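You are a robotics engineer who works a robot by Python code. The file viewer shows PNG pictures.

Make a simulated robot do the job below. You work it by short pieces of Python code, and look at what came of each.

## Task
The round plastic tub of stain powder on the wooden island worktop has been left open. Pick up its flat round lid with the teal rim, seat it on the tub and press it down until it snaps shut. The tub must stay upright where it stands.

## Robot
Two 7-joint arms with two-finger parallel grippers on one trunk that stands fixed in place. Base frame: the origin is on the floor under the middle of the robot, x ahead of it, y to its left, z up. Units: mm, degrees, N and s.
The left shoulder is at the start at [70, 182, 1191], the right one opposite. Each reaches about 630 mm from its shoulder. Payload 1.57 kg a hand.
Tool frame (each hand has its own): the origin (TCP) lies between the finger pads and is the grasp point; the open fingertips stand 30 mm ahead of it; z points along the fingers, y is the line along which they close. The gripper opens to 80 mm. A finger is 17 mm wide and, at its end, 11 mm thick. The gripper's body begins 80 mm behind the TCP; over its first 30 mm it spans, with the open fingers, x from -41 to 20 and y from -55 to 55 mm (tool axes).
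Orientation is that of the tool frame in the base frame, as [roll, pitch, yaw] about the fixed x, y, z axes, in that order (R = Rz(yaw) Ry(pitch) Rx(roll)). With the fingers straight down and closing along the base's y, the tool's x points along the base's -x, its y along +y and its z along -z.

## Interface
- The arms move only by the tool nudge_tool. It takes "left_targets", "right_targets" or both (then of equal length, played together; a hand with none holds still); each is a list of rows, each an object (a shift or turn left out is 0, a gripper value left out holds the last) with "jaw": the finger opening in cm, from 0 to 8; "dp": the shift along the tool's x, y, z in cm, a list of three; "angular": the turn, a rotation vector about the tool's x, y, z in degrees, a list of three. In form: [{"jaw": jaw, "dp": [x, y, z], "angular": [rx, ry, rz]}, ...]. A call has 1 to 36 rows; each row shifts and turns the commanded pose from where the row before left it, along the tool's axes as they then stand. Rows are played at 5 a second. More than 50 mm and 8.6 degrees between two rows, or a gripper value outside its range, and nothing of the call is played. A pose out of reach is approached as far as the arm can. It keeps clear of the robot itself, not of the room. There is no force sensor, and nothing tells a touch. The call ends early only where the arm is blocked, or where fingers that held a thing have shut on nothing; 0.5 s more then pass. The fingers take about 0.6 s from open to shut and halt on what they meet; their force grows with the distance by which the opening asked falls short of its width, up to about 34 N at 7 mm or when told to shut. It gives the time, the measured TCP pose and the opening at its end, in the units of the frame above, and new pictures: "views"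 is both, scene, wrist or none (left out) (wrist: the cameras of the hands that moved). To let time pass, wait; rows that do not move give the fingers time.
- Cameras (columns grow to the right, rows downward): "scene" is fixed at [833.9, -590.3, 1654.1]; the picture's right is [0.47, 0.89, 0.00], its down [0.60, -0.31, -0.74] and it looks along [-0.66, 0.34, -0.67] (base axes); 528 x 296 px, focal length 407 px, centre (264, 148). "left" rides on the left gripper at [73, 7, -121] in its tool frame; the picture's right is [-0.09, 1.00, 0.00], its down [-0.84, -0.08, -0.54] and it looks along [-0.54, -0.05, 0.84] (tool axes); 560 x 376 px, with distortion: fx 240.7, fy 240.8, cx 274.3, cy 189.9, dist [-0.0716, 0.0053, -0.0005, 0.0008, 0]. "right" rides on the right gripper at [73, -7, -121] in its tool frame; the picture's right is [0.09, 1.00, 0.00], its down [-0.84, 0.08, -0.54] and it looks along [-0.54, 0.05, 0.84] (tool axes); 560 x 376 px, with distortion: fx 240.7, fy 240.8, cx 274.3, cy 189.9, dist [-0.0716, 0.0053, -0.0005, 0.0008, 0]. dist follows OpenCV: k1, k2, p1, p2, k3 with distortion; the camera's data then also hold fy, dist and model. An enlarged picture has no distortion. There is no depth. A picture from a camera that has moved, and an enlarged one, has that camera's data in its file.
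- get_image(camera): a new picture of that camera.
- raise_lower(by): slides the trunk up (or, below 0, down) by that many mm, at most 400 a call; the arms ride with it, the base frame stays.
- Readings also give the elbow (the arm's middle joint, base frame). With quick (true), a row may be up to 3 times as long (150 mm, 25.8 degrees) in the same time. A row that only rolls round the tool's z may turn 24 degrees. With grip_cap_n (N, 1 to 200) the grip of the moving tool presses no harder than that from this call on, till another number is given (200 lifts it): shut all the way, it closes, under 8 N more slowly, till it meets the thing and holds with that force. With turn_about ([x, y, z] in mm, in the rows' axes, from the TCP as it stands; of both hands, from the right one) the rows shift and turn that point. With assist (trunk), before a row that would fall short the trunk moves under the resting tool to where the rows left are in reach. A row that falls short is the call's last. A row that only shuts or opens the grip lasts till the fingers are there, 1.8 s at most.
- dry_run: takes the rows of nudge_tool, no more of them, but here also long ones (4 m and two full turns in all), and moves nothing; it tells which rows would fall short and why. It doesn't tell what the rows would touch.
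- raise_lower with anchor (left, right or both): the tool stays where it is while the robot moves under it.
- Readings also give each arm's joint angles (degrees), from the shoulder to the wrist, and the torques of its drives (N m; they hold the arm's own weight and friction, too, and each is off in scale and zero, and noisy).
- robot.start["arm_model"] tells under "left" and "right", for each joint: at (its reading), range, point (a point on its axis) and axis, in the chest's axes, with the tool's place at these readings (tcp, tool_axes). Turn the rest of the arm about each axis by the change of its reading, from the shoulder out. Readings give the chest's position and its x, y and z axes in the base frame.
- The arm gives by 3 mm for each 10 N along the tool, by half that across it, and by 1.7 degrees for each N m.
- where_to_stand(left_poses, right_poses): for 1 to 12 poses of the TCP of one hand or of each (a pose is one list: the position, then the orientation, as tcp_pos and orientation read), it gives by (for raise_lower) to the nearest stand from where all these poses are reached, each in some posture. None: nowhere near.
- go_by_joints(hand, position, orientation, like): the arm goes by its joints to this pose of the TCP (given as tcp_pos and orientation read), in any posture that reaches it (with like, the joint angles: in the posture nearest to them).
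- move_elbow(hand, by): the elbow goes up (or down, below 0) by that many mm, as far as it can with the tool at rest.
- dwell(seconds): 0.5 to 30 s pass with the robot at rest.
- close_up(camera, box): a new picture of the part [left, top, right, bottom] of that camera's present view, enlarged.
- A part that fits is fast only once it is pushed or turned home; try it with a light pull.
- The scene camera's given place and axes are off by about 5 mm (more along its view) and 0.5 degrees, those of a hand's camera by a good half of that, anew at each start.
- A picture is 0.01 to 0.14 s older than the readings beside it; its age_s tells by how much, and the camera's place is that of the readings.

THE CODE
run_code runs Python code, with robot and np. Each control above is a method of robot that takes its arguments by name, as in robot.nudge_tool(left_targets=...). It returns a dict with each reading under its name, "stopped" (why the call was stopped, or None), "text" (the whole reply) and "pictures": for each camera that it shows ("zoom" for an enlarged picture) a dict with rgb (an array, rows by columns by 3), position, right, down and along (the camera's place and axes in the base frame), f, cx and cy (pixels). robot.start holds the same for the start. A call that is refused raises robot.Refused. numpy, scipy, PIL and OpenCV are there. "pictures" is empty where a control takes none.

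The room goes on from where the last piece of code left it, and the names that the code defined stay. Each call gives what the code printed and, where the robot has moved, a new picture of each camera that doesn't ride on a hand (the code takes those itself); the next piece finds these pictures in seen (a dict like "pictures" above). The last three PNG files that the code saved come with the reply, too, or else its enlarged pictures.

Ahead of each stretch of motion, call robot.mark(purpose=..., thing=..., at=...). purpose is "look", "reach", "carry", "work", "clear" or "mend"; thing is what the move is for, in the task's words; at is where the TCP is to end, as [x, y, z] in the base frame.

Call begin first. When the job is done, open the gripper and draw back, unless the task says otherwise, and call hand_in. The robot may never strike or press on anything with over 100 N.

Request:
begin()

```text
The code runs in /workdir/runs/start0.
time: 0.0
left_tcp_pos: [364.1, -3.3, 1214.2]
left_orientation: [180.0, 0.0, 180.0]
left_width: 79.8
left_joint angles: [131.2, -10.8, -98.2, 32.0, -53.5, 115.1, -131.7]
left_joint torques: [5.57, 2.03, 1.45, -1.35, 0.0, 0.06, 0.01]
left_elbow: [231.2, 120.7, 1326.7]
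right_tcp_pos: [74.6, -391.8, 1175.2]
right_orientation: [179.9, -0.1, -180.0]
right_width: 79.8
right_joint angles: [132.9, 13.2, 50.5, 107.5, 42.1, 97.5, 40.8]
right_joint torques: [1.7, -2.23, -1.92, -2.1, -0.02, -0.03, -0.02]
right_elbow: [213.3, -245.6, 1342.5]
trunk travel left (down, up): [-828.0, 112.0]
chest position: [2.2, -2.6, 1190.2]
chest axes: [[1.0, -0.0002, -0.0018], [0.0002, 1.0, 0.0018], [0.0018, -0.0018, 1.0]]
at 0 s; pictures: scene
```

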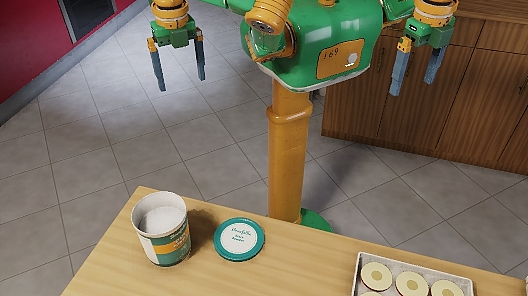

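```python
from PIL import Image
import cv2
print(robot.start.keys())
print(robot.start['arm_model'])
def save(p,name,scale=1):
    im=Image.fromarray(p['rgb'].astype(np.uint8))
    if scale!=1: im=im.resize((int(im.width*scale),int(im.height*scale)),Image.LANCZOS)
    im.save(name)
z1=robot.close_up(camera='scene',box=[120,180,280,280]); print(z1['text'])
p=z1['pictures']['zoom']; print({k:v for k,v in p.items() if k!='rgb'},p['rgb'].shape)
save(p,'z1.png')
L=robot.get_image(camera='left')['pictures']['left']; R_=robot.get_image(camera='right')['pictures']['right']
print({k:v for k,v in L.items() if k!='rgb'});print({k:v for k,v in R_.items() if k!='rgb'})
save(L,'l.png',2);save(R_,'r.png',2)
```

```text
dict_keys(['stopped', 'text', 'time', 'left_tcp_pos', 'left_orientation', 'left_width', 'left_joint angles', 'left_joint torques', 'left_elbow', 'right_tcp_pos', 'right_orientation', 'right_width', 'right_joint angles', 'right_joint torques', 'right_elbow', 'trunk travel left (down, up)', 'chest position', 'chest axes', 'pictures', 'arm_model'])
{'left': {'at': [131.23, -10.77, -98.17, 32.01, -53.55, 115.11, -131.73], 'range': [[-66.0, 170.0], [-23.0, 147.0], [-147.0, 147.0], [2.0, 144.0], [-164.0, 164.0], [-115.0, 115.0], [-172.0, 172.0]], 'point': [[67.8, 131.9, -0.3], [67.8, 184.1, -0.4], [116.2, 172.0, 42.1], [227.9, 121.8, 136.3], [276.3, 94.6, 176.0], [358.8, 2.3, 235.0], [359.1, 2.1, 180.0]], 'axis': [[0.0, -1.0, 0.0018], [-0.6605, 0.0013, 0.7509], [-0.7376, 0.1858, -0.6491], [0.6737, 0.1384, -0.7259], [-0.6016, 0.6732, -0.43], [0.7455, 0.6665, 0.0005], [-0.0045, 0.0043, 1.0]], 'slides': [False, False, False, False, False, False, False], 'tcp': [359.8, 1.4, 25.0], 'tool_axes': [[-1.0, -0.0011, -0.0045], [-0.0011, 1.0, -0.0043], [0.0045, -0.0043, -1.0]]}, 'right':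 {'at': [132.92, 13.18, 50.51, 107.51, 42.11, 97.49, 40.81], 'range': [[-66.0, 170.0], [-23.0, 147.0], [-147.0, 147.0], [2.0, 144.0], [-164.0, 164.0], [-115.0, 115.0], [-172.0, 172.0]], 'point': [[67.8, -127.7, 0.2], [67.8, -179.9, 0.2], [114.5, -194.8, 43.8], [210.7, -246.3, 153.2], [173.7, -298.0, 178.1], [70.8, -386.8, 195.9], [70.9, -386.9, 140.9]], 'axis': [[0.0, -1.0, 0.0018], [0.6823, -0.0013, -0.7311], [0.7118, -0.2269, 0.6647], [0.4204, -0.6204, -0.6621], [-0.7507, -0.6477, 0.1302], [0.6536, -0.7568, 0.0038], [0.0027, -0.0027, -1.0]], 'slides': [False, False, False, False, False, False, False], 'tcp': [71.3, -387.3, -14.1], 'tool_axes': [[-1.0, -0.0001, -0.0027], [-0.0001, 1.0, -0.0027], [0.0027, -0.0027, -1.0]]}}
2.96 times; it has an f, cx and cy of its own
{'position': array([ 833.9, -590.3, 1654.1]), 'right': array([0.4652, 0.8852, 0.    ]), 'down': array([ 0.5952, -0.3128, -0.7402]), 'along': array([-0.6552,  0.3443, -0.6724]), 'f': 1203.6, 'cx': 453.4, 'cy': -94.7, 'age_s': 0.044} (296, 528, 3)
{'position': array([ 290. ,    4.3, 1336.1]), 'right': array([ 9.060e-02,  9.959e-01, -6.000e-04]), 'down': array([ 0.8368, -0.0758,  0.5422]), 'along': array([ 0.5399, -0.0496, -0.8403]), 'f': 240.7, 'cx': 274.3, 'cy': 189.9, 'fy': 240.8, 'dist': array([-0.0716,  0.0053, -0.0005,  0.0008,  0.    ]), 'model': 'radial', 'age_s': 0.04}
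{'position': array([ 1.2000e+00, -3.9880e+02,  1.2974e+03]), 'right': array([-0.0923,  0.9958,  0.    ]), 'down': array([0.8364, 0.0775, 0.5425]), 'along': array([ 0.5402,  0.0501, -0.8401]), 'f': 240.7, 'cx': 274.3, 'cy': 189.9, 'fy': 240.8, 'dist': array([-0.0716,  0.0053, -0.0005,  0.0008,  0.    ]), 'model': 'radial', 'age_s': 0.033}
at 0 s; pictures: z1.png, l.png, r.png
```

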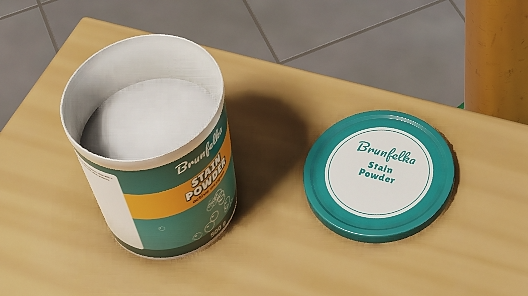

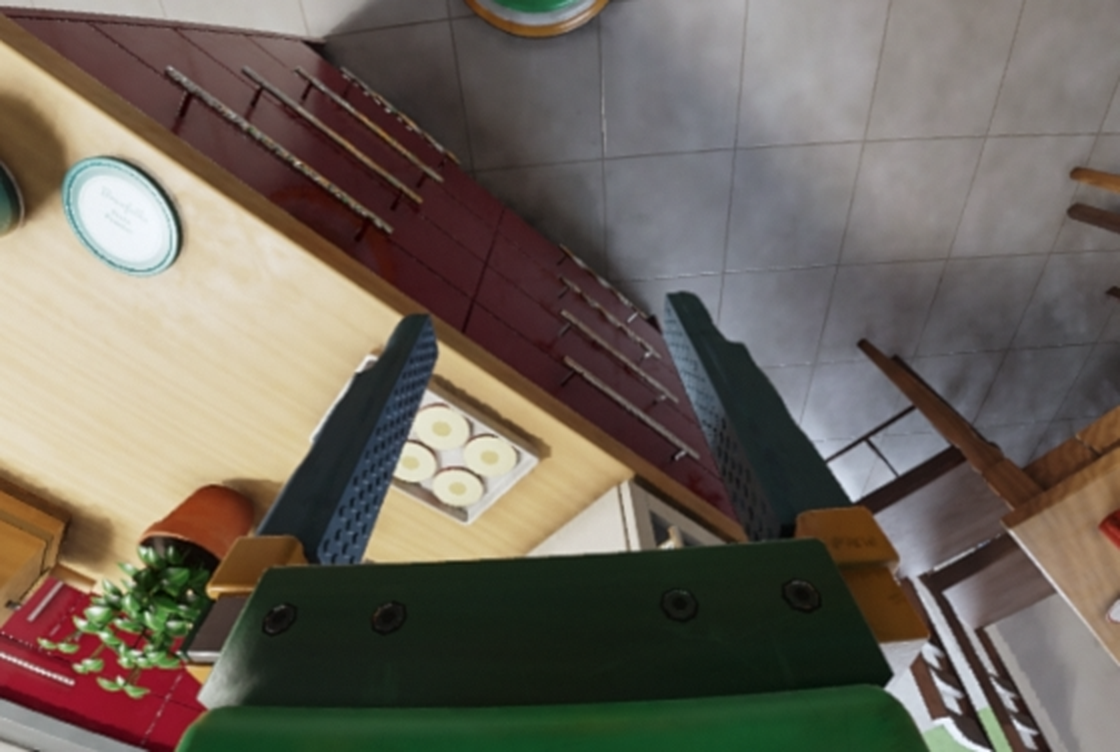

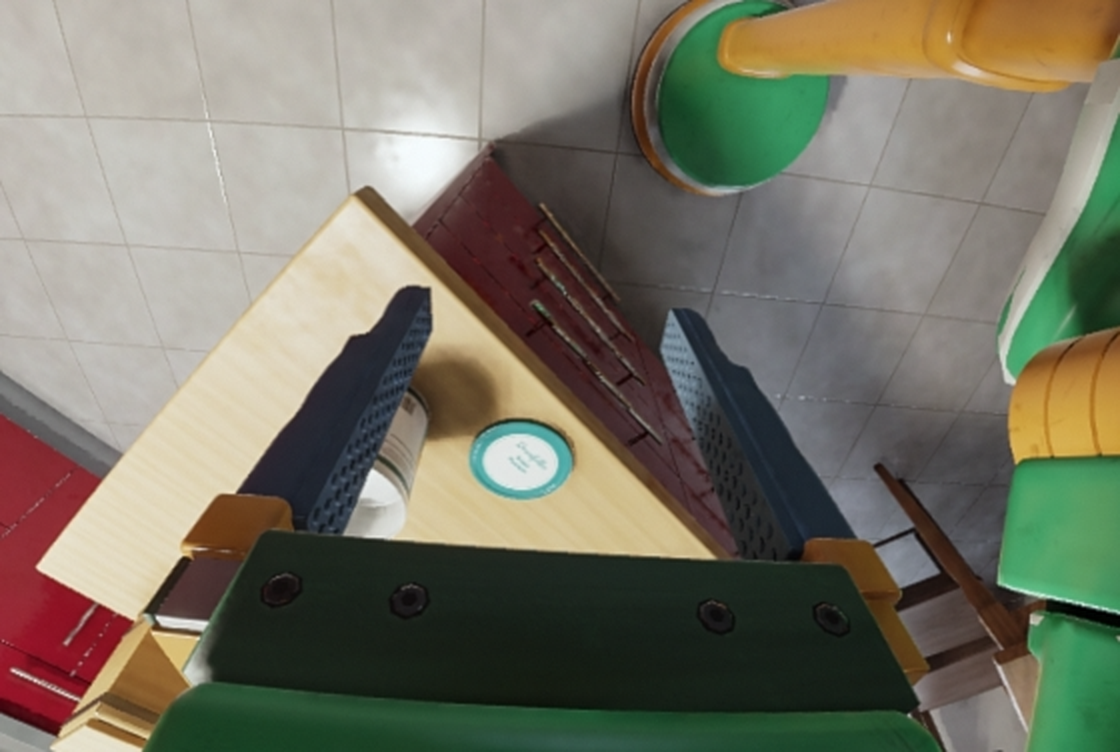

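```python
def ray(p,u,v):
    if 'dist' in p and p.get('dist') is not None:
        K=np.array([[p['f'],0,p['cx']],[0,p.get('fy',p['f']),p['cy']],[0,0,1]])
        x,y=cv2.undistortPointsIter(np.array([[[u,v]]],float),K,np.array(p['dist'],float),None,None,(3,50,1e-9))[0,0]
    else:
        x=(u-p['cx'])/p['f'];y=(v-p['cy'])/p['f']
    d=x*np.array(p['right'])+y*np.array(p['down'])+np.array(p['along'])
    return np.array(p['position'],float),d/np.linalg.norm(d)
def proj(p,X):
    X=np.atleast_2d(X)-np.array(p['position'])
    z=X@p['along'];x=X@p['right']/z;y=X@p['down']/z
    if 'dist' in p and p.get('dist') is not None:
        k1,k2,p1,p2,k3=p['dist'];r2=x*x+y*y;s=1+k1*r2+k2*r2*r2+k3*r2**3
        x,y=x*s+2*p1*x*y+p2*(r2+2*x*x),y*s+p1*(r2+2*y*y)+2*p2*x*y
    return np.c_[x*p['f']+p['cx'],y*p.get('fy',p['f'])+p['cy']]
def tri(rs):
    A=np.zeros((3,3));b=np.zeros(3)
    for o,d in rs:
        M=np.eye(3)-np.outer(d,d);A+=M;b+=M@o
    X=np.linalg.solve(A,b)
    return X,[np.linalg.norm(np.cross(X-o,d)) for o,d in rs]
def onz(p,u,v,z):
    o,d=ray(p,u,v);return o+d*(z-o[2])/d[2]
S0=p
print(tri([ray(S0,379.5,171.5),ray(L,121/2,215/2),ray(R_,521/2,460/2)]))
zs_lid=robot.close_up(camera='scene',box=[196,214,284,264])['pictures']['zoom']
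zl_lid=robot.close_up(camera='left',box=[10,70,115,145])['pictures']['zoom']
zr_lid=robot.close_up(camera='right',box=[214,198,308,261])['pictures']['zoom']
for q in (zs_lid,zl_lid,zr_lid): print({k:v for k,v in q.items() if k!='rgb'},q['rgb'].shape)
save(zs_lid,'a.png',2);save(zl_lid,'b.png',2);save(zr_lid,'c.png',2)
```

```text
(array([ 348.51799208, -394.53283376,  915.20828055]), [np.float64(2.326979746916692), np.float64(3.121123973708386), np.float64(2.01252448285188)])
{'position': array([ 833.9, -590.3, 1654.1]), 'right': array([0.4652, 0.8852, 0.    ]), 'down': array([ 0.5952, -0.3128, -0.7402]), 'along': array([-0.6552,  0.3443, -0.6724]), 'f': 2407.2, 'cx': 406.1, 'cy': -390.7, 'age_s': 0.044} (296, 528, 3)
{'position': array([ 290. ,    4.3, 1336.1]), 'right': array([ 9.060e-02,  9.959e-01, -6.000e-04]), 'down': array([ 0.8368, -0.0758,  0.5422]), 'along': array([ 0.5399, -0.0496, -0.8403]), 'f': 1003.9, 'cx': 1249.6, 'cy': 567.0, 'age_s': 0.04} (375, 560, 3)
{'position': array([ 1.2000e+00, -3.9880e+02,  1.2974e+03]), 'right': array([-0.0923,  0.9958,  0.    ]), 'down': array([0.8364, 0.0775, 0.5425]), 'along': array([ 0.5402,  0.0501, -0.8401]), 'f': 1414.8, 'cx': 359.6, 'cy': -47.5, 'age_s': 0.033} (375, 560, 3)
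at 0 s; pictures: a.png, b.png, c.png
```

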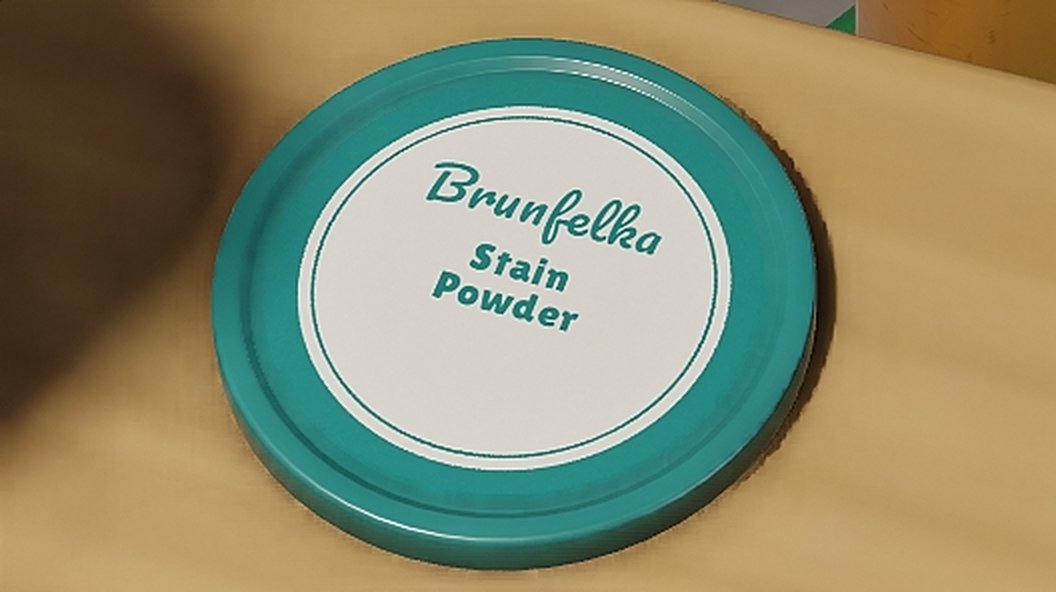

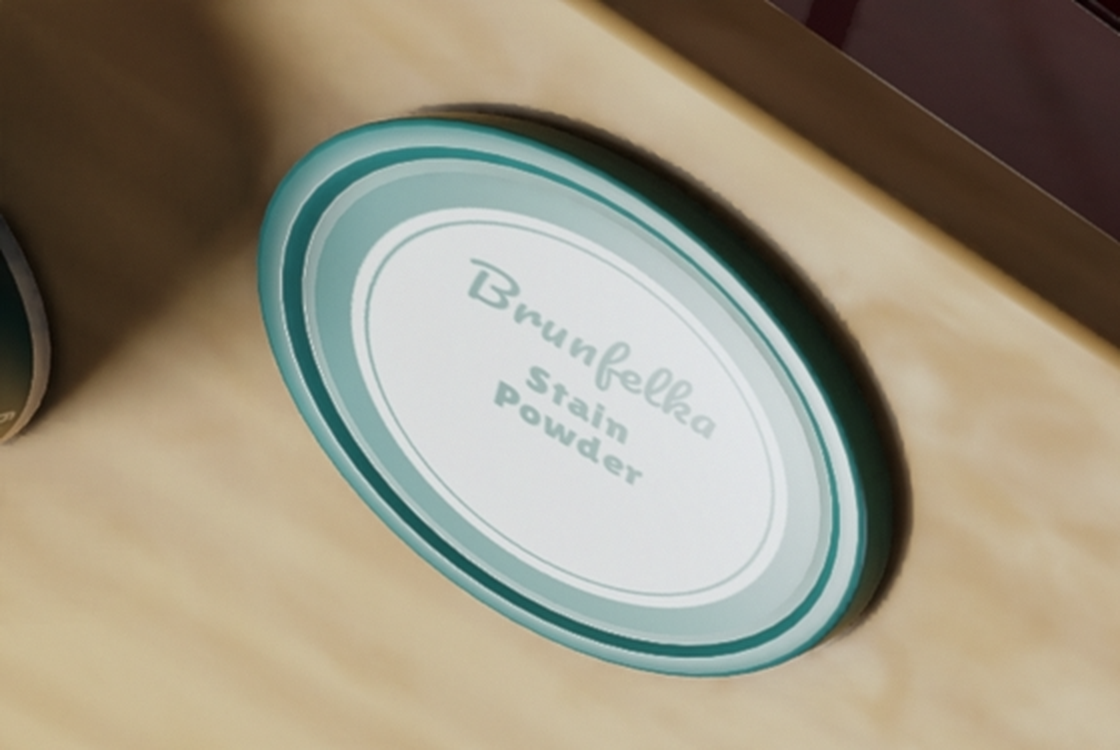

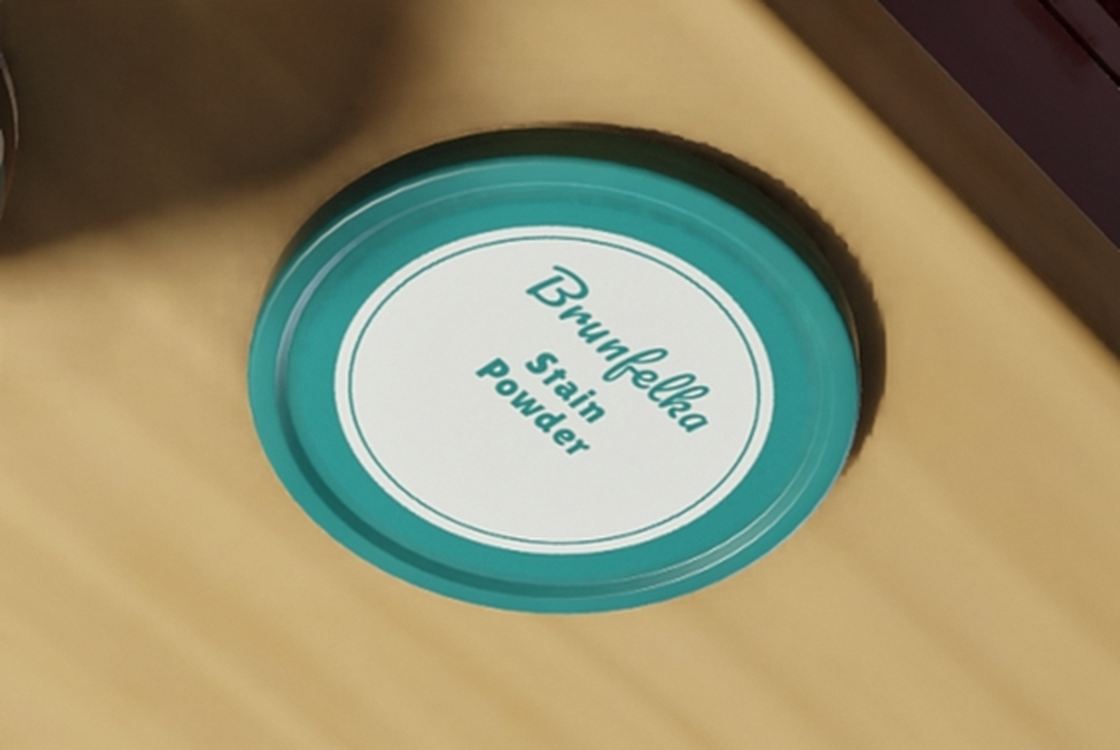

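```python
from scipy.optimize import least_squares
from scipy import ndimage as ndi
def white_contour(p,thr=None,seed=None):
    im=p['rgb'].astype(float)
    r=im[...,0];g=im[...,1];b=im[...,2]
    m=(r>thr)&(b>thr)
    lab,n=ndi.label(ndi.binary_fill_holes(m))
    m=lab==lab[seed[1],seed[0]]
    c=max(cv2.findContours(m.astype(np.uint8),cv2.RETR_EXTERNAL,cv2.CHAIN_APPROX_NONE)[0],key=len)[:,0,:].astype(float)
    return c
def circfit(P):
    A=np.c_[2*P[:,:2],np.ones(len(P))];b=(P[:,:2]**2).sum(1);s=np.linalg.lstsq(A,b,rcond=None)[0]
    r=np.sqrt(s[2]+s[0]**2+s[1]**2);return s[:2],r,np.std(np.linalg.norm(P[:,:2]-s[:2],axis=1)-r)
cs=white_contour(zs_lid,120,(256,190));cr=white_contour(zr_lid,140,(270,250));cl=white_contour(zl_lid,200,(300,270))
for z in (905,910,915,920):
    print(z,[ (np.round(c,1),round(r,1),round(s,2)) for c,r,s in [circfit(np.array([onz(q,u,v,z) for u,v in c])) for q,c in ((zs_lid,cs),(zr_lid,cr),(zl_lid,cl))]])
zs_tub=robot.close_up(camera='scene',box=[90,186,235,272])['pictures']['zoom']
zs_tub2=robot.close_up(camera='scene',box=[114,188,206,240])['pictures']['zoom']
zs_tub3=robot.close_up(camera='scene',box=[120,222,212,274])['pictures']['zoom']
save(zs_tub,'a.png',2);save(zs_tub2,'b.png',2);save(zs_tub3,'c.png',2)
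```

```text
905 [(array([ 338.6, -392.8]), np.float64(40.2), np.float64(0.13)), (array([ 364.5, -396.1]), np.float64(40.6), np.float64(0.12)), (array([ 354.9, -401.5]), np.float64(40.7), np.float64(1.71))]
910 [(array([ 341.9, -394.1]), np.float64(39.9), np.float64(0.13)), (array([ 359.9, -396.1]), np.float64(40.1), np.float64(0.12)), (array([ 354.1, -396.8]), np.float64(40.3), np.float64(1.69))]
915 [(array([ 345.2, -395.4]), np.float64(39.7), np.float64(0.13)), (array([ 355.3, -396.1]), np.float64(39.5), np.float64(0.12)), (array([ 353.4, -392.1]), np.float64(39.8), np.float64(1.67))]
920 [(array([ 348.5, -396.7]), np.float64(39.4), np.float64(0.13)), (array([ 350.6, -396.2]), np.float64(39.0), np.float64(0.12)), (array([ 352.6, -387.4]), np.float64(39.3), np.float64(1.65))]
at 0 s; pictures: a.png, b.png, c.png
```

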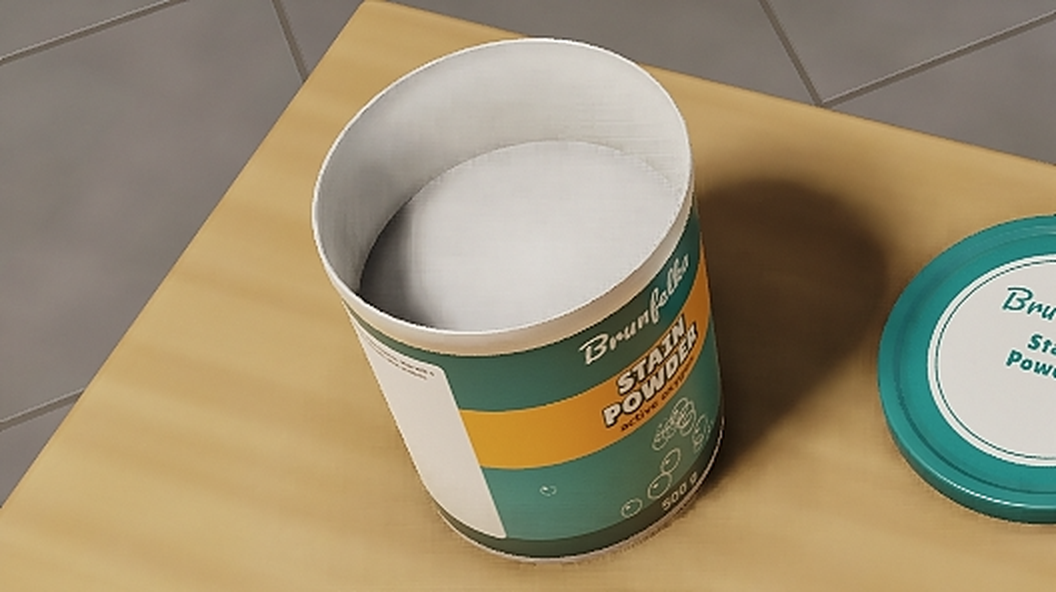

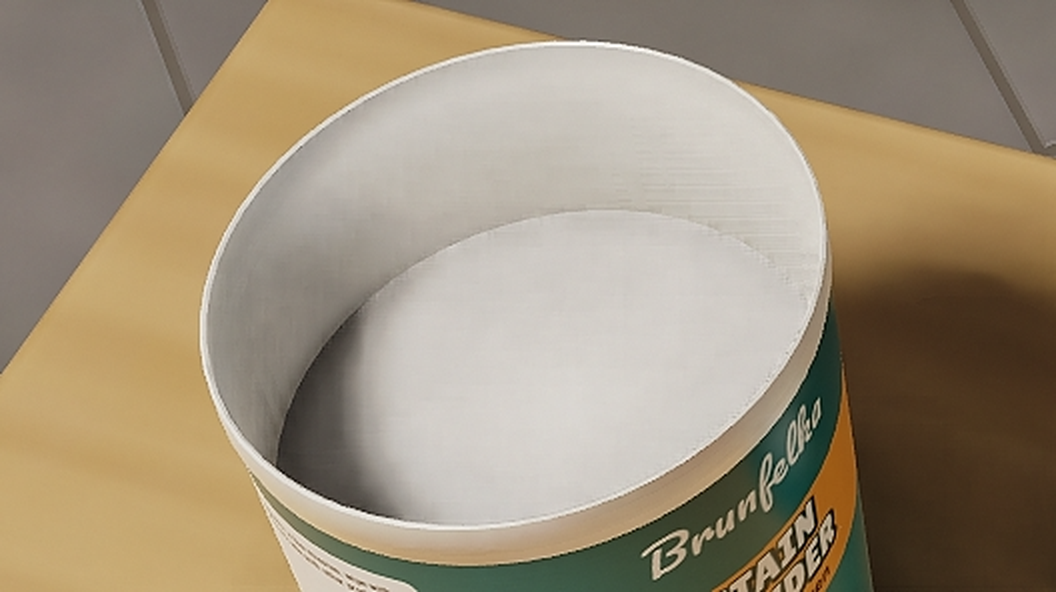

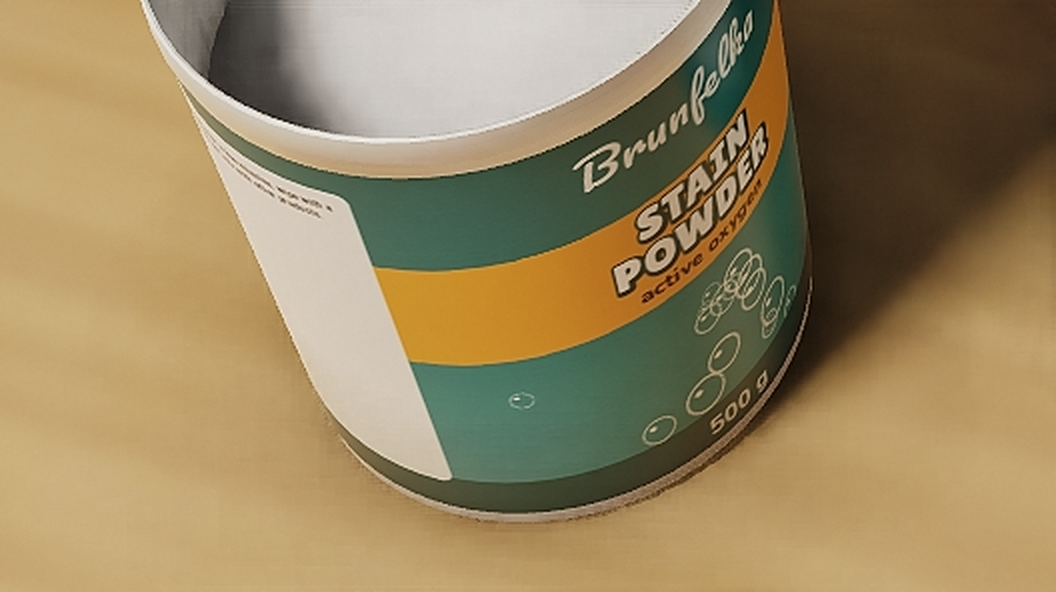

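```python
def circ(c,r,z,n=180):
    t=np.linspace(0,2*np.pi,n);return np.c_[c[0]+r*np.cos(t),c[1]+r*np.sin(t),np.full(n,z)]
def overlay(p,curves,name,scale=2,dots=True):
    im=cv2.resize(p['rgb'].astype(np.uint8),None,fx=scale,fy=scale,interpolation=cv2.INTER_CUBIC).copy()
    cols=[(255,0,0),(255,255,0),(255,0,255),(0,0,255),(0,255,0),(255,255,255)]
    for i,C in enumerate(curves):
        uv=(proj(p,C)+0.5)*scale-0.5
        for u,v in uv:
            if abs(u)<5000 and abs(v)<5000: cv2.circle(im,(int(round(u)),int(round(v))),1,cols[i%6],-1)
    Image.fromarray(im).save(name)
def P2(pts,s=2): return (np.array(pts,float)+0.5)/s-0.5
rim=P2([(200,335),(213,262),(260,182),(340,108),(440,60),(580,40),(680,56),(760,104),(810,170),(829,245),(810,322),(750,408),(660,479),(560,519),(460,528),(360,513),(280,475),(222,410)])
foot=P2([(345,445),(380,478),(430,505),(520,523),(600,512),(680,478),(750,425),(795,360),(811,305)])
for z in (905,910): print('foot',z,circfit(np.array([onz(zs_tub3,u,v,z) for u,v in foot])))
for z in (1020,1030,1040,1050): print('rim',z,circfit(np.array([onz(zs_tub2,u,v,z) for u,v in rim])))
# lid
lidtop=P2([(212,290),(232,205),(290,128),(380,68),(450,46),(530,38),(620,50),(700,84),(770,150),(805,215)])
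lidbot=P2([(232,410),(290,490),(370,544),(440,564),(510,570),(600,556),(680,520),(750,460),(795,395)])
for z in (917,919,921): print('lidtop',z,circfit(np.array([onz(zs_lid,u,v,z) for u,v in lidtop])))
for z in (907,909,911): print('lidbot',z,circfit(np.array([onz(zs_lid,u,v,z) for u,v in lidbot])))
print('label',circfit(np.array([onz(zs_lid,u,v,917) for u,v in cs])))
S=robot.start['pictures']['scene']
for nm,q,pts in (('scene',zs_tub,P2([(660,67),(820,107),(1050,162)])),('scene lid',zs_lid,P2([(715,2),(850,34),(1050,84)])),('r',zr_lid,P2([(765,3),(940,185),(1115,366)])),('l',zl_lid,P2([(600,3),(850,178),(1115,362)])),('R',R_,P2([(365,190),(715,553)]))):
    print(nm,[np.round(onz(q,u,v,910),1) for u,v in pts])
```

```text
foot 905 (array([ 294.12792964, -537.10403414]), np.float64(46.63594212640707), np.float64(0.15150564764184138))
foot 910 (array([ 297.73073347, -537.4591    ]), np.float64(46.3246623097817), np.float64(0.15049439648952606))
rim 1020 (array([ 285.73182573, -536.76506436]), np.float64(53.55213051194043), np.float64(0.44450512347209553))
rim 1030 (array([ 294.37664791, -537.60933081]), np.float64(52.70759289150795), np.float64(0.4374951073315449))
rim 1040 (array([ 303.02147009, -538.45359727]), np.float64(51.863055271063175), np.float64(0.4304850911909972))
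rim 1050 (array([ 311.66629227, -539.29786372]), np.float64(51.01851765063173), np.float64(0.4234750750504314))
lidtop 917 (array([ 345.588397  , -395.74488749]), np.float64(55.18204338918373), np.float64(0.1367866255999557))
lidtop 919 (array([ 346.91335047, -396.27278089]), np.float64(55.032315961726745), np.float64(0.13641547751803548))
lidtop 921 (array([ 348.23830395, -396.80067429]), np.float64(54.882588534272834), np.float64(0.13604432943607803))
lidbot 907 (array([ 345.27044593, -395.66610034]), np.float64(54.82120569610216), np.float64(0.19264324666850993))
lidbot 909 (array([ 346.57851594, -396.18713875]), np.float64(54.674448352519455), np.float64(0.19212753726771892))
lidbot 911 (array([ 347.88658596, -396.70817717]), np.float64(54.527691008932784), np.float64(0.1916118278669365))
label (array([ 346.51952941, -395.95814855]), np.float64(39.55683091126051), np.float64(0.13155824711825365))
scene [array([ 167.7, -464.5,  910. ]), array([ 210.8, -421.7,  910. ]), array([ 269.7, -361.6,  910. ])]
scene lid [array([ 300.9, -331.7,  910. ]), array([ 320.1, -312.1,  910. ]), array([ 348.5, -283.8,  910. ])]
r [array([ 268.9, -366.4,  910. ]), array([ 304.4, -332.2,  910. ]), array([ 343.1, -294.8,  910. ])]
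l [array([ 283.5, -348.8,  910. ]), array([ 315.9, -318.5,  910. ]), array([ 353.2, -283.1,  910. ])]
R [array([  88.4, -534.5,  910. ]), array([ 492. , -140.8,  910. ])]
at 0 s; pictures: none, as the robot has not moved
```

```python
from scipy.spatial.transform import Rotation as Rot, Slerp
def Rof(o): return Rot.from_euler('xyz',o,degrees=True).as_matrix()
st=robot.start
P0=np.array(st['right_tcp_pos'],float);R0=Rof(st['right_orientation'])
fa=robot.close_up(camera='right',box=[160,135,254,198])['pictures']['zoom']
fb=robot.close_up(camera='right',box=[300,145,394,208])['pictures']['zoom']
def fing(P,R,w,sg):
    pts=[[x,sg*w/2,z] for x in(-8.5,8.5) for z in np.arange(-40,30.1,2)]+[[x,sg*w/2,30] for x in np.arange(-8.5,8.6,8.5/4)]+[[x,sg*(w/2+t),30] for x in (-8.5,8.5) for t in np.arange(0,11.1,2.2)]
    return np.array(pts)@R.T+P
overlay(fa,[fing(P0,R0,79.8,-1)],'a.png');overlay(fb,[fing(P0,R0,79.8,1)],'b.png')
print(R0.T@(R_['position']-P0), R0.T@R_['right'],R0.T@R_['down'],R0.T@R_['along'])
fs=robot.close_up(camera='scene',box=[125,35,235,97])['pictures']['zoom']
overlay(fs,[fing(P0,R0,79.8,-1),fing(P0,R0,79.8,1)],'c.png')
```

```text
[  73.61316733   -6.78693413 -122.08373815] [0.09229986 0.9957982  0.00189909] [-0.83545189  0.07844927 -0.54382287] [-0.54166543  0.04863532  0.83924206]
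at 0 s; pictures: a.png, b.png, c.png
```

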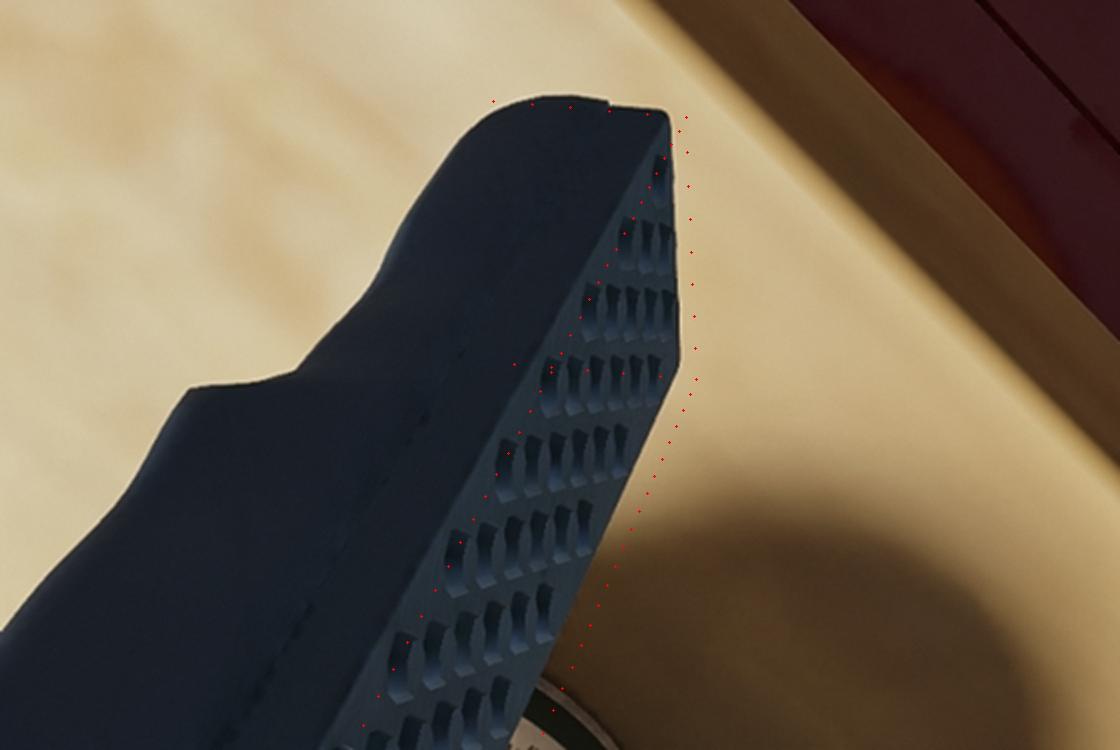

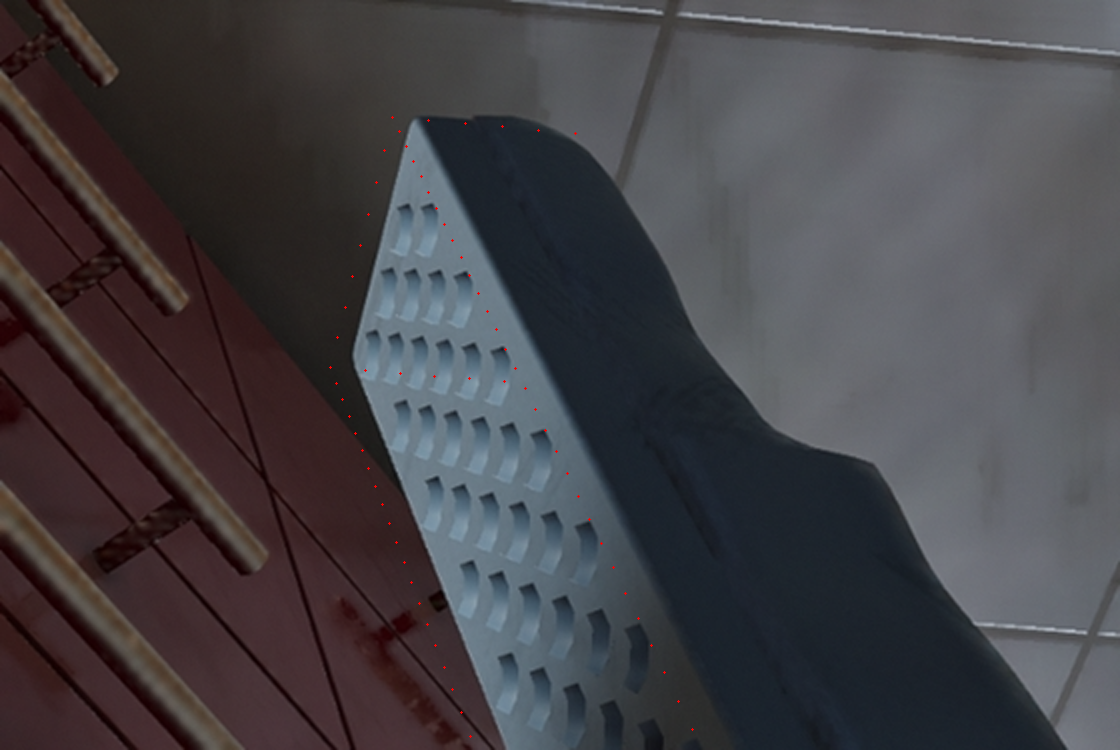

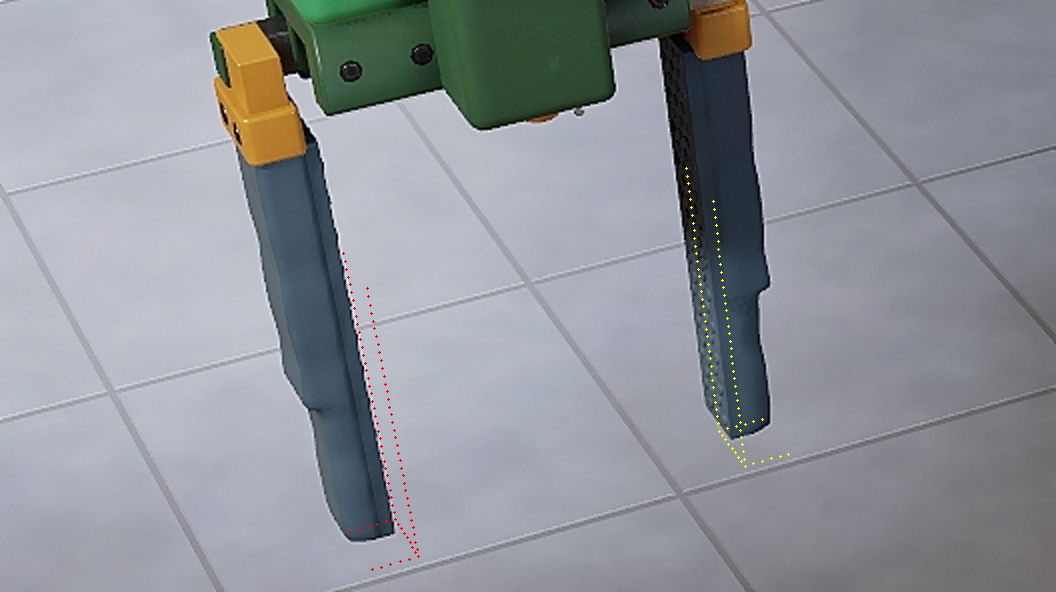

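```python
PL=np.array(st['left_tcp_pos'],float);RL=Rof(st['left_orientation'])
fs2=robot.close_up(camera='scene',box=[365,42,475,104])['pictures']['zoom']
overlay(fs2,[fing(PL,RL,82.3,-1),fing(PL,RL,82.3,1)],'a.png')
fla=robot.close_up(camera='left',box=[160,148,254,211])['pictures']['zoom']
flb=robot.close_up(camera='left',box=[300,138,394,201])['pictures']['zoom']
overlay(fla,[fing(PL,RL,82.3,-1)],'b.png');overlay(flb,[fing(PL,RL,82.3,1)],'c.png')
```

```text
at 0 s; pictures: a.png, b.png, c.png
```

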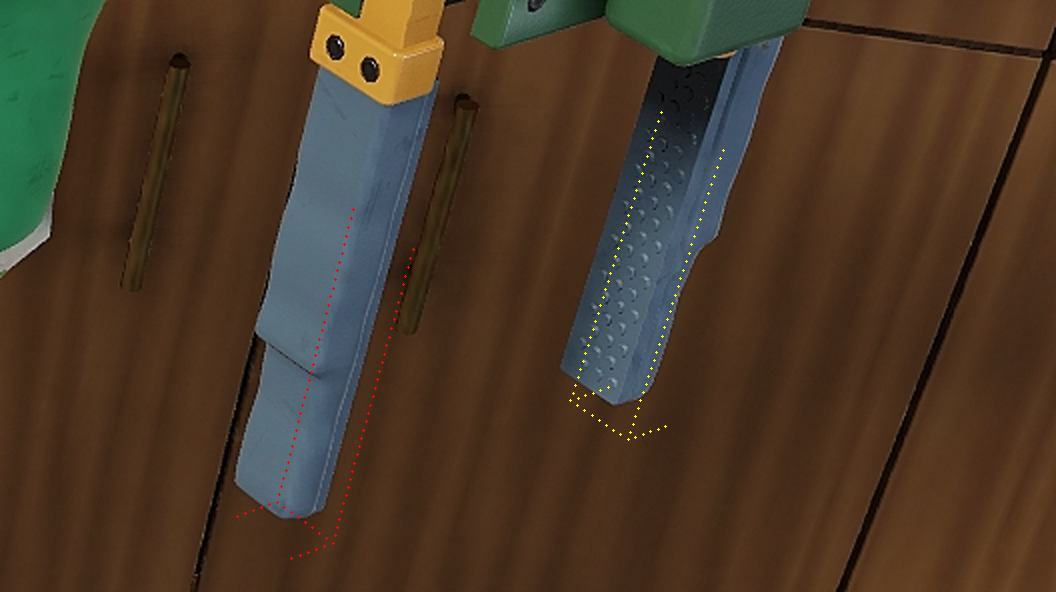

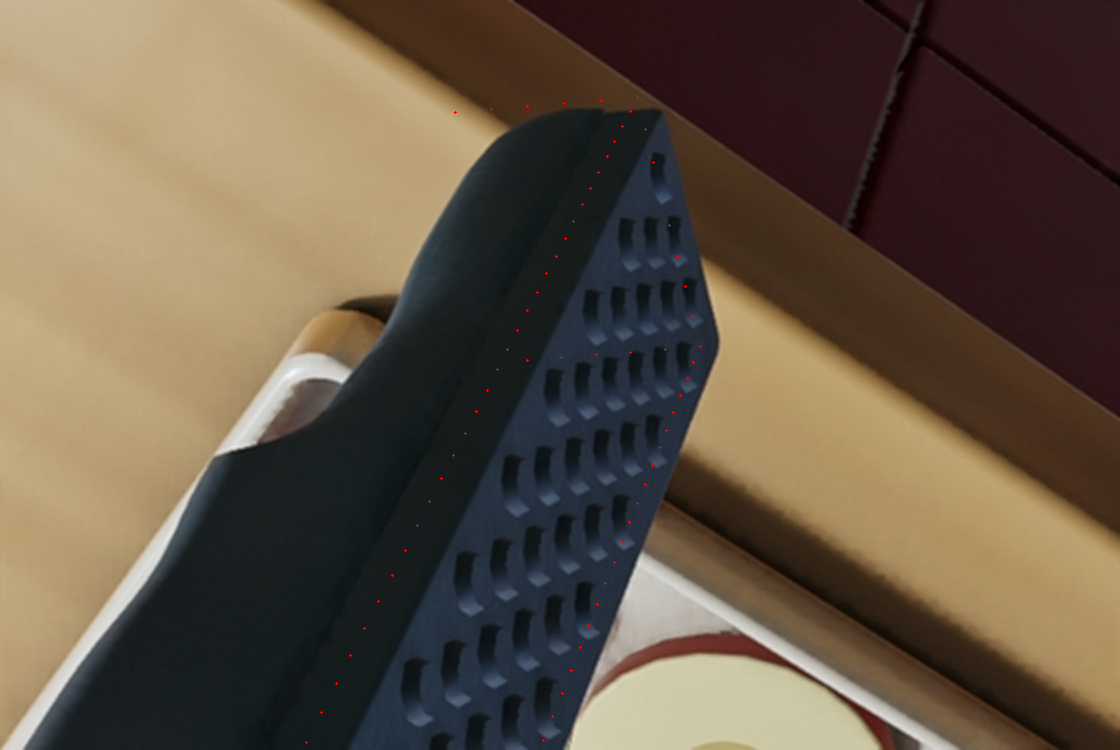

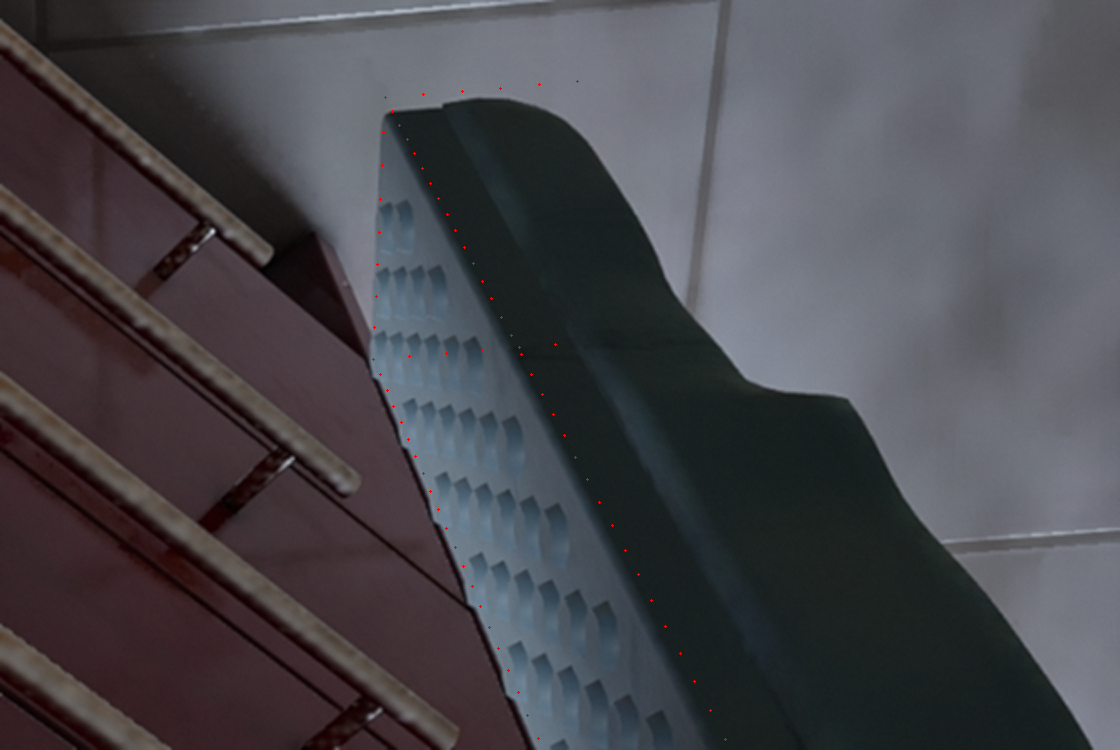

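```python
tr=P2([(88,117),(207,122),(344,129),(482,139),(114,240),(236,252),(865,181),(984,207),(710,290),(828,303),(935,314)])
tl=P2([(452,19),(602,18),(748,14),(604,158),(733,147),(872,146),(990,138),(722,273),(837,265),(938,253)])
print(np.round([onz(R_,u,v,0)[:2] for u,v in tr]))
print(np.round([onz(L,u,v,0)[:2] for u,v in tl]))
print(np.round([onz(fs,u,v,0)[:2] for u,v in P2([(110,390),(530,283),(681,494),(917,183)])]))
def rect(p,x0,x1,y0,y1,z,res):
    xs=np.arange(x0,x1,res);ys=np.arange(y0,y1,res);X,Y=np.meshgrid(xs,ys,indexing='ij')
    Q=np.c_[X.ravel(),Y.ravel(),np.full(X.size,z)]
    uv=proj(p,Q).astype(np.float32)
    uv[((Q-p['position'])@p['along'])<50]=-10
    return cv2.remap(p['rgb'].astype(np.uint8),uv[:,0].reshape(X.shape),uv[:,1].reshape(X.shape),cv2.INTER_CUBIC)
Image.fromarray(np.hstack([rect(q,-1800,800,-1200,1400,0,5) for q in (S,R_,L)])).save('a.png')
```

```text
[[  149. -1569.]
 [  151. -1243.]
 [  149.  -893.]
 [  148.  -551.]
 [  475. -1610.]
 [  488. -1244.]
 [  141.   445.]
 [  159.   820.]
 [  484.   112.]
 [  487.   479.]
 [  484.   840.]]
[[ 146. -208.]
 [ 178.  135.]
 [ 192.  471.]
 [ 483.  128.]
 [ 481.  460.]
 [ 500.  831.]
 [ 492. 1160.]
 [ 823.  461.]
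 [ 824.  803.]
 [ 807. 1109.]]
[[-1940.  -219.]
 [-1941.   128.]
 [-1593.   128.]
 [-1944.   473.]]
at 0 s; pictures: a.png
```

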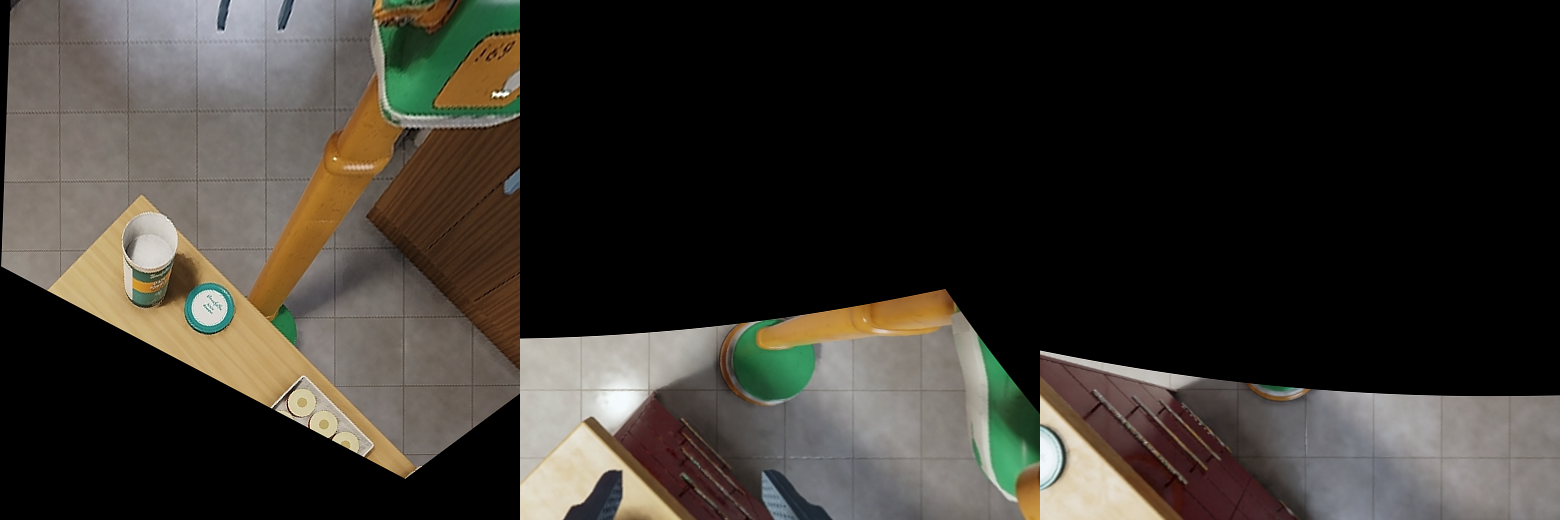

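```python
def node_obs(cam,p,i,j):
    X=np.array([142+345*i,125+345*j,0.])
    u,v=proj(p,X)[0];H,W=p['rgb'].shape[:2]
    if not(12<u<W-12 and 12<v<H-12): return None
    box=[max(0,u-45),max(0,v-28),min(W,u+45),min(H,v+28)]
    q=robot.close_up(camera=cam,box=[int(b) for b in box])['pictures']['zoom']
    im=rect(q,X[0]-70,X[0]+70,X[1]-70,X[1]+70,0,1.0);g=im.astype(float).mean(2)
    out=[]
    for ax in (1,0):
        pr=np.median(g,axis=ax);d=np.abs(pr-ndi.median_filter(pr,31));d[:30]=0;d[-30:]=0
        ds=ndi.gaussian_filter1d(d,3);k=np.argmax(ds);w=d[k-7:k+8]**2
        out.append(((w*np.arange(k-7,k+8)).sum()/max(w.sum(),1e-9) if len(w)==15 else 0,ds[k]))
    Xm=X+[out[0][0]-70,out[1][0]-70,0]
    im=im.copy();cv2.circle(im,(int(out[1][0]),int(out[0][0])),2,(255,0,0),-1);cv2.putText(im,f'{cam[0]}{i},{j}',(2,14),0,0.5,(255,255,0),1)
    return dict(cam=cam,i=i,j=j,X=Xm,im=im)
cand={'right':[(0,-5),(0,-4),(0,-3),(0,-2),(1,-5),(1,-4),(0,1),(0,2),(1,0),(1,1),(1,2),(2,1)],
'left':[(1,0),(1,1),(1,2),(1,3),(2,1),(2,2),(2,3),(0,1),(0,2),(0,3),(3,2)],
'scene':[(-5,-3),(-4,-3),(-3,-3),(-2,-3),(-4,-2),(-3,-2),(-4,-1),(-3,-1),(-5,0),(-4,0),(-3,0),(-2,1),(-1,1),(-1,2),(-6,-1),(-6,0),(-6,1),(0,2)]}
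nodes=[]
for cam,pp in (('right',R_),('left',L),('scene',S)):
    for i,j in cand[cam]:
        o=node_obs(cam,pp,i,j)
        if o: nodes.append(o);print(cam,i,j,np.round(o['X'][:2]-[142+345*i,125+345*j],1))
ims=[o['im'] for o in nodes]
while len(ims)%10: ims.append(ims[0]*0)
Image.fromarray(np.vstack([np.hstack(ims[k:k+10]) for k in range(0,len(ims),10)])).save('a.png')
```

```text
right 0 -5 [ 6.3 25.8]
right 0 -4 [ 6.6 16.9]
right 0 -3 [ 7. 15.]
right 0 -2 [7.2 9.3]
right 1 -5 [ 1.4 25. ]
right 1 -4 [ 1.7 19.5]
right 0 1 [ 8.8 -4.1]
right 0 2 [ 8.6 -8.3]
right 1 0 [1.3 0.8]
right 1 1 [ 5.  -3.7]
right 1 2 [ 5.  -7.8]
right 2 1 [-1.8 -3.6]
left 1 0 [-0.7  2.4]
left 1 1 [-0.5 -2.7]
left 1 2 [ 0.1 -7.6]
left 1 3 [  0.6 -11.4]
left 2 1 [-7.6 -3.4]
left 2 2 [-6.4 -8.6]
left 2 3 [ -4.1 -12.9]
left 3 2 [-11.8  -9.6]
scene -5 -3 [0.5 5.2]
scene -4 -3 [2.  7.1]
scene -3 -3 [2.1 8.9]
scene -2 -3 [ 1.9 10.7]
scene -4 -2 [-1.2  4.9]
scene -3 -2 [-0.6  6.1]
scene -4 -1 [-4.4  3.4]
scene -3 -1 [-3.3  4.3]
scene -5 0 [-9.7  2.1]
scene -4 0 [-7.5  2.3]
scene -3 0 [-6.   2.7]
scene -2 1 [-8.6  1.8]
scene -1 1 [-9.   1.5]
scene -1 2 [-11.1   0.6]
scene -6 -1 [-8.6  1.8]
scene -6 0 [-12.8   1.6]
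scene -6 1 [-16.5   2.2]
scene 0 2 [-12.2  -0.3]
at 0 s; pictures: a.png
```

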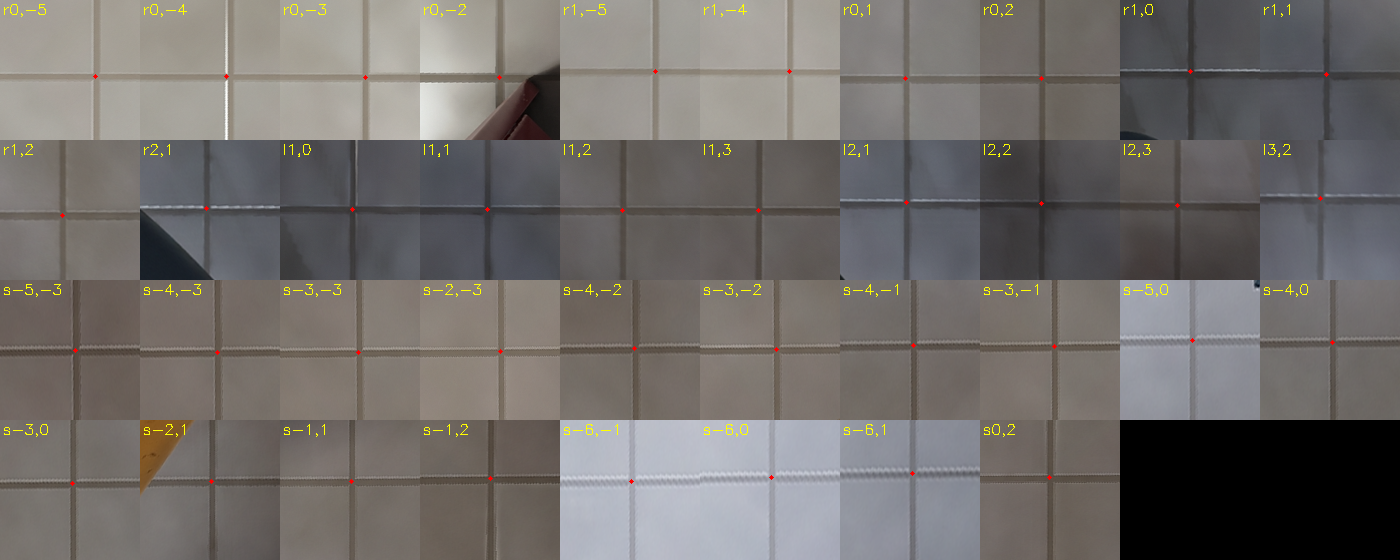

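```python
def corr(p,c):
    # c: 3 shifts, 3 turns (deg), in the camera's own axes
    A=np.c_[p['right'],p['down'],p['along']]
    q=dict(p);q['position']=np.array(p['position'])+A@c[:3]
    B=A@Rot.from_rotvec(np.radians(c[3:6])).as_matrix()
    q['right'],q['down'],q['along']=B.T
    return q
full={'scene':S,'right':R_,'left':L}
for o in nodes: o['uv']=proj(full[o['cam']],o['X'])[0]
cl2=P2([(352,310),(362,262),(400,222),(470,207),(560,222),(650,270),(730,350),(778,440),(789,500),(775,560),(730,598),(670,607),(580,590),(480,530),(400,440),(362,365)])
# tip corners: (picture, cam, hand pose, side, x sign, pixel)
tips=[(fa,'right',(P0,R0),-1,1,(669,110)),(fa,'right',(P0,R0),-1,-1,(681,364)),(fb,'right',(P0,R0),1,1,(413,116)),(fb,'right',(P0,R0),1,-1,(351,363)),
(fla,'left',(PL,RL),-1,1,(662,109)),(fla,'left',(PL,RL),-1,-1,(720,347)),(flb,'left',(PL,RL),1,1,(385,112)),(flb,'left',(PL,RL),1,-1,(370,369)),
(fs,'scene',(P0,R0),-1,-1,(395,533)),(fs,'scene',(P0,R0),1,-1,(731,439)),(fs,'scene',(P0,R0),1,1,(706,406)),
(fs2,'scene',(PL,RL),-1,-1,(323,511)),(fs2,'scene',(PL,RL),1,-1,(615,405)),(fs2,'scene',(PL,RL),1,1,(560,369))]
def unpack(x): return {'scene':x[0:6],'right':x[6:12],'left':x[12:18]}
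def circ_res(q,pts,c,r,z):
    d=np.array([ray(q,u,v)[1] for u,v in pts]);o=q['position'];X=o+d*((z-o[2])/d[:,2])[:,None]
    return np.linalg.norm(X[:,:2]-c,axis=1)-r
labs=[(zs_lid,'scene',cs[::len(cs)//16],0.5),(zr_lid,'right',cr[::len(cr)//16],0.5),(zl_lid,'left',cl2,0.8)]
def res(x,parts=False):
    C=unpack(x);gx,gy,pt,an,lx,ly,lz,lr,gap,hw,tz=x[18:29]
    pri=np.r_[C['scene']/[4,4,6,.35,.35,.35],C['right']/[2,2,3,.2,.2,.2],C['left']/[2,2,3,.2,.2,.2],(gap-80)/1.5,(hw-8.5)/.5,(tz-29.7)/.7]
    a=np.radians(an);M=np.array([[np.cos(a),-np.sin(a)],[np.sin(a),np.cos(a)]])
    cf={k:corr(full[k],C[k]) for k in full}
    r1=np.concatenate([(proj(cf[o['cam']],np.r_[np.array([gx,gy])+M@[o['i']*pt,o['j']*pt],0])[0]-o['uv'])/0.25 for o in nodes])
    r2=np.concatenate([(proj(corr(q,C[c]),P+R@[sx*hw,sg*gap/2,tz])[0]-P2(uv))/(1.5 if c!='scene' else 1.5) for q,c,(P,R),sg,sx,uv in tips])
    r3=np.concatenate([circ_res(corr(q,C[c]),pts,np.array([lx,ly]),lr,lz)/s for q,c,pts,s in labs])
    return (pri,r1,r2,r3) if parts else np.r_[pri,r1,r2,r3]
x0=np.r_[np.zeros(18),145,125,342,0,349,-395,917,39.5,81,8.5,30]
sol=least_squares(res,x0);X=sol.x;sd=np.sqrt(np.diag(np.linalg.inv(sol.jac.T@sol.jac)))
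np.set_printoptions(precision=2,suppress=True,linewidth=160)
CC=unpack(X);print(CC);print(X[18:],sd[18:],sd[:18]);print([np.sqrt(np.mean(r**2)) for r in res(X,True)])
```

```text
{'scene': array([ 1.67, -1.18,  2.43, -0.44,  0.1 ,  0.15]), 'right': array([-0.09,  0.76,  0.48,  0.09, -0.01, -0.12]), 'left': array([-0.4 , -0.73, -2.39, -0.2 , -0.07, -0.19])}
[ 147.83  123.1   340.18    0.05  353.25 -396.09  916.88   39.28   81.75    8.32   29.68] [1.1  1.15 0.23 0.06 0.37 0.35 0.65 0.08 0.3  0.07 0.64] [0.97 0.79 0.89 0.04 0.05 0.04 0.17 0.42 0.82 0.05 0.05 0.06 0.19 0.41 0.75 0.06 0.06 0.04]
[np.float64(0.5888702111235914), np.float64(0.41178967989360354), np.float64(0.5300282682231452), np.float64(0.38124282547253974)]
at 0 s; pictures: none, as the robot has not moved
```

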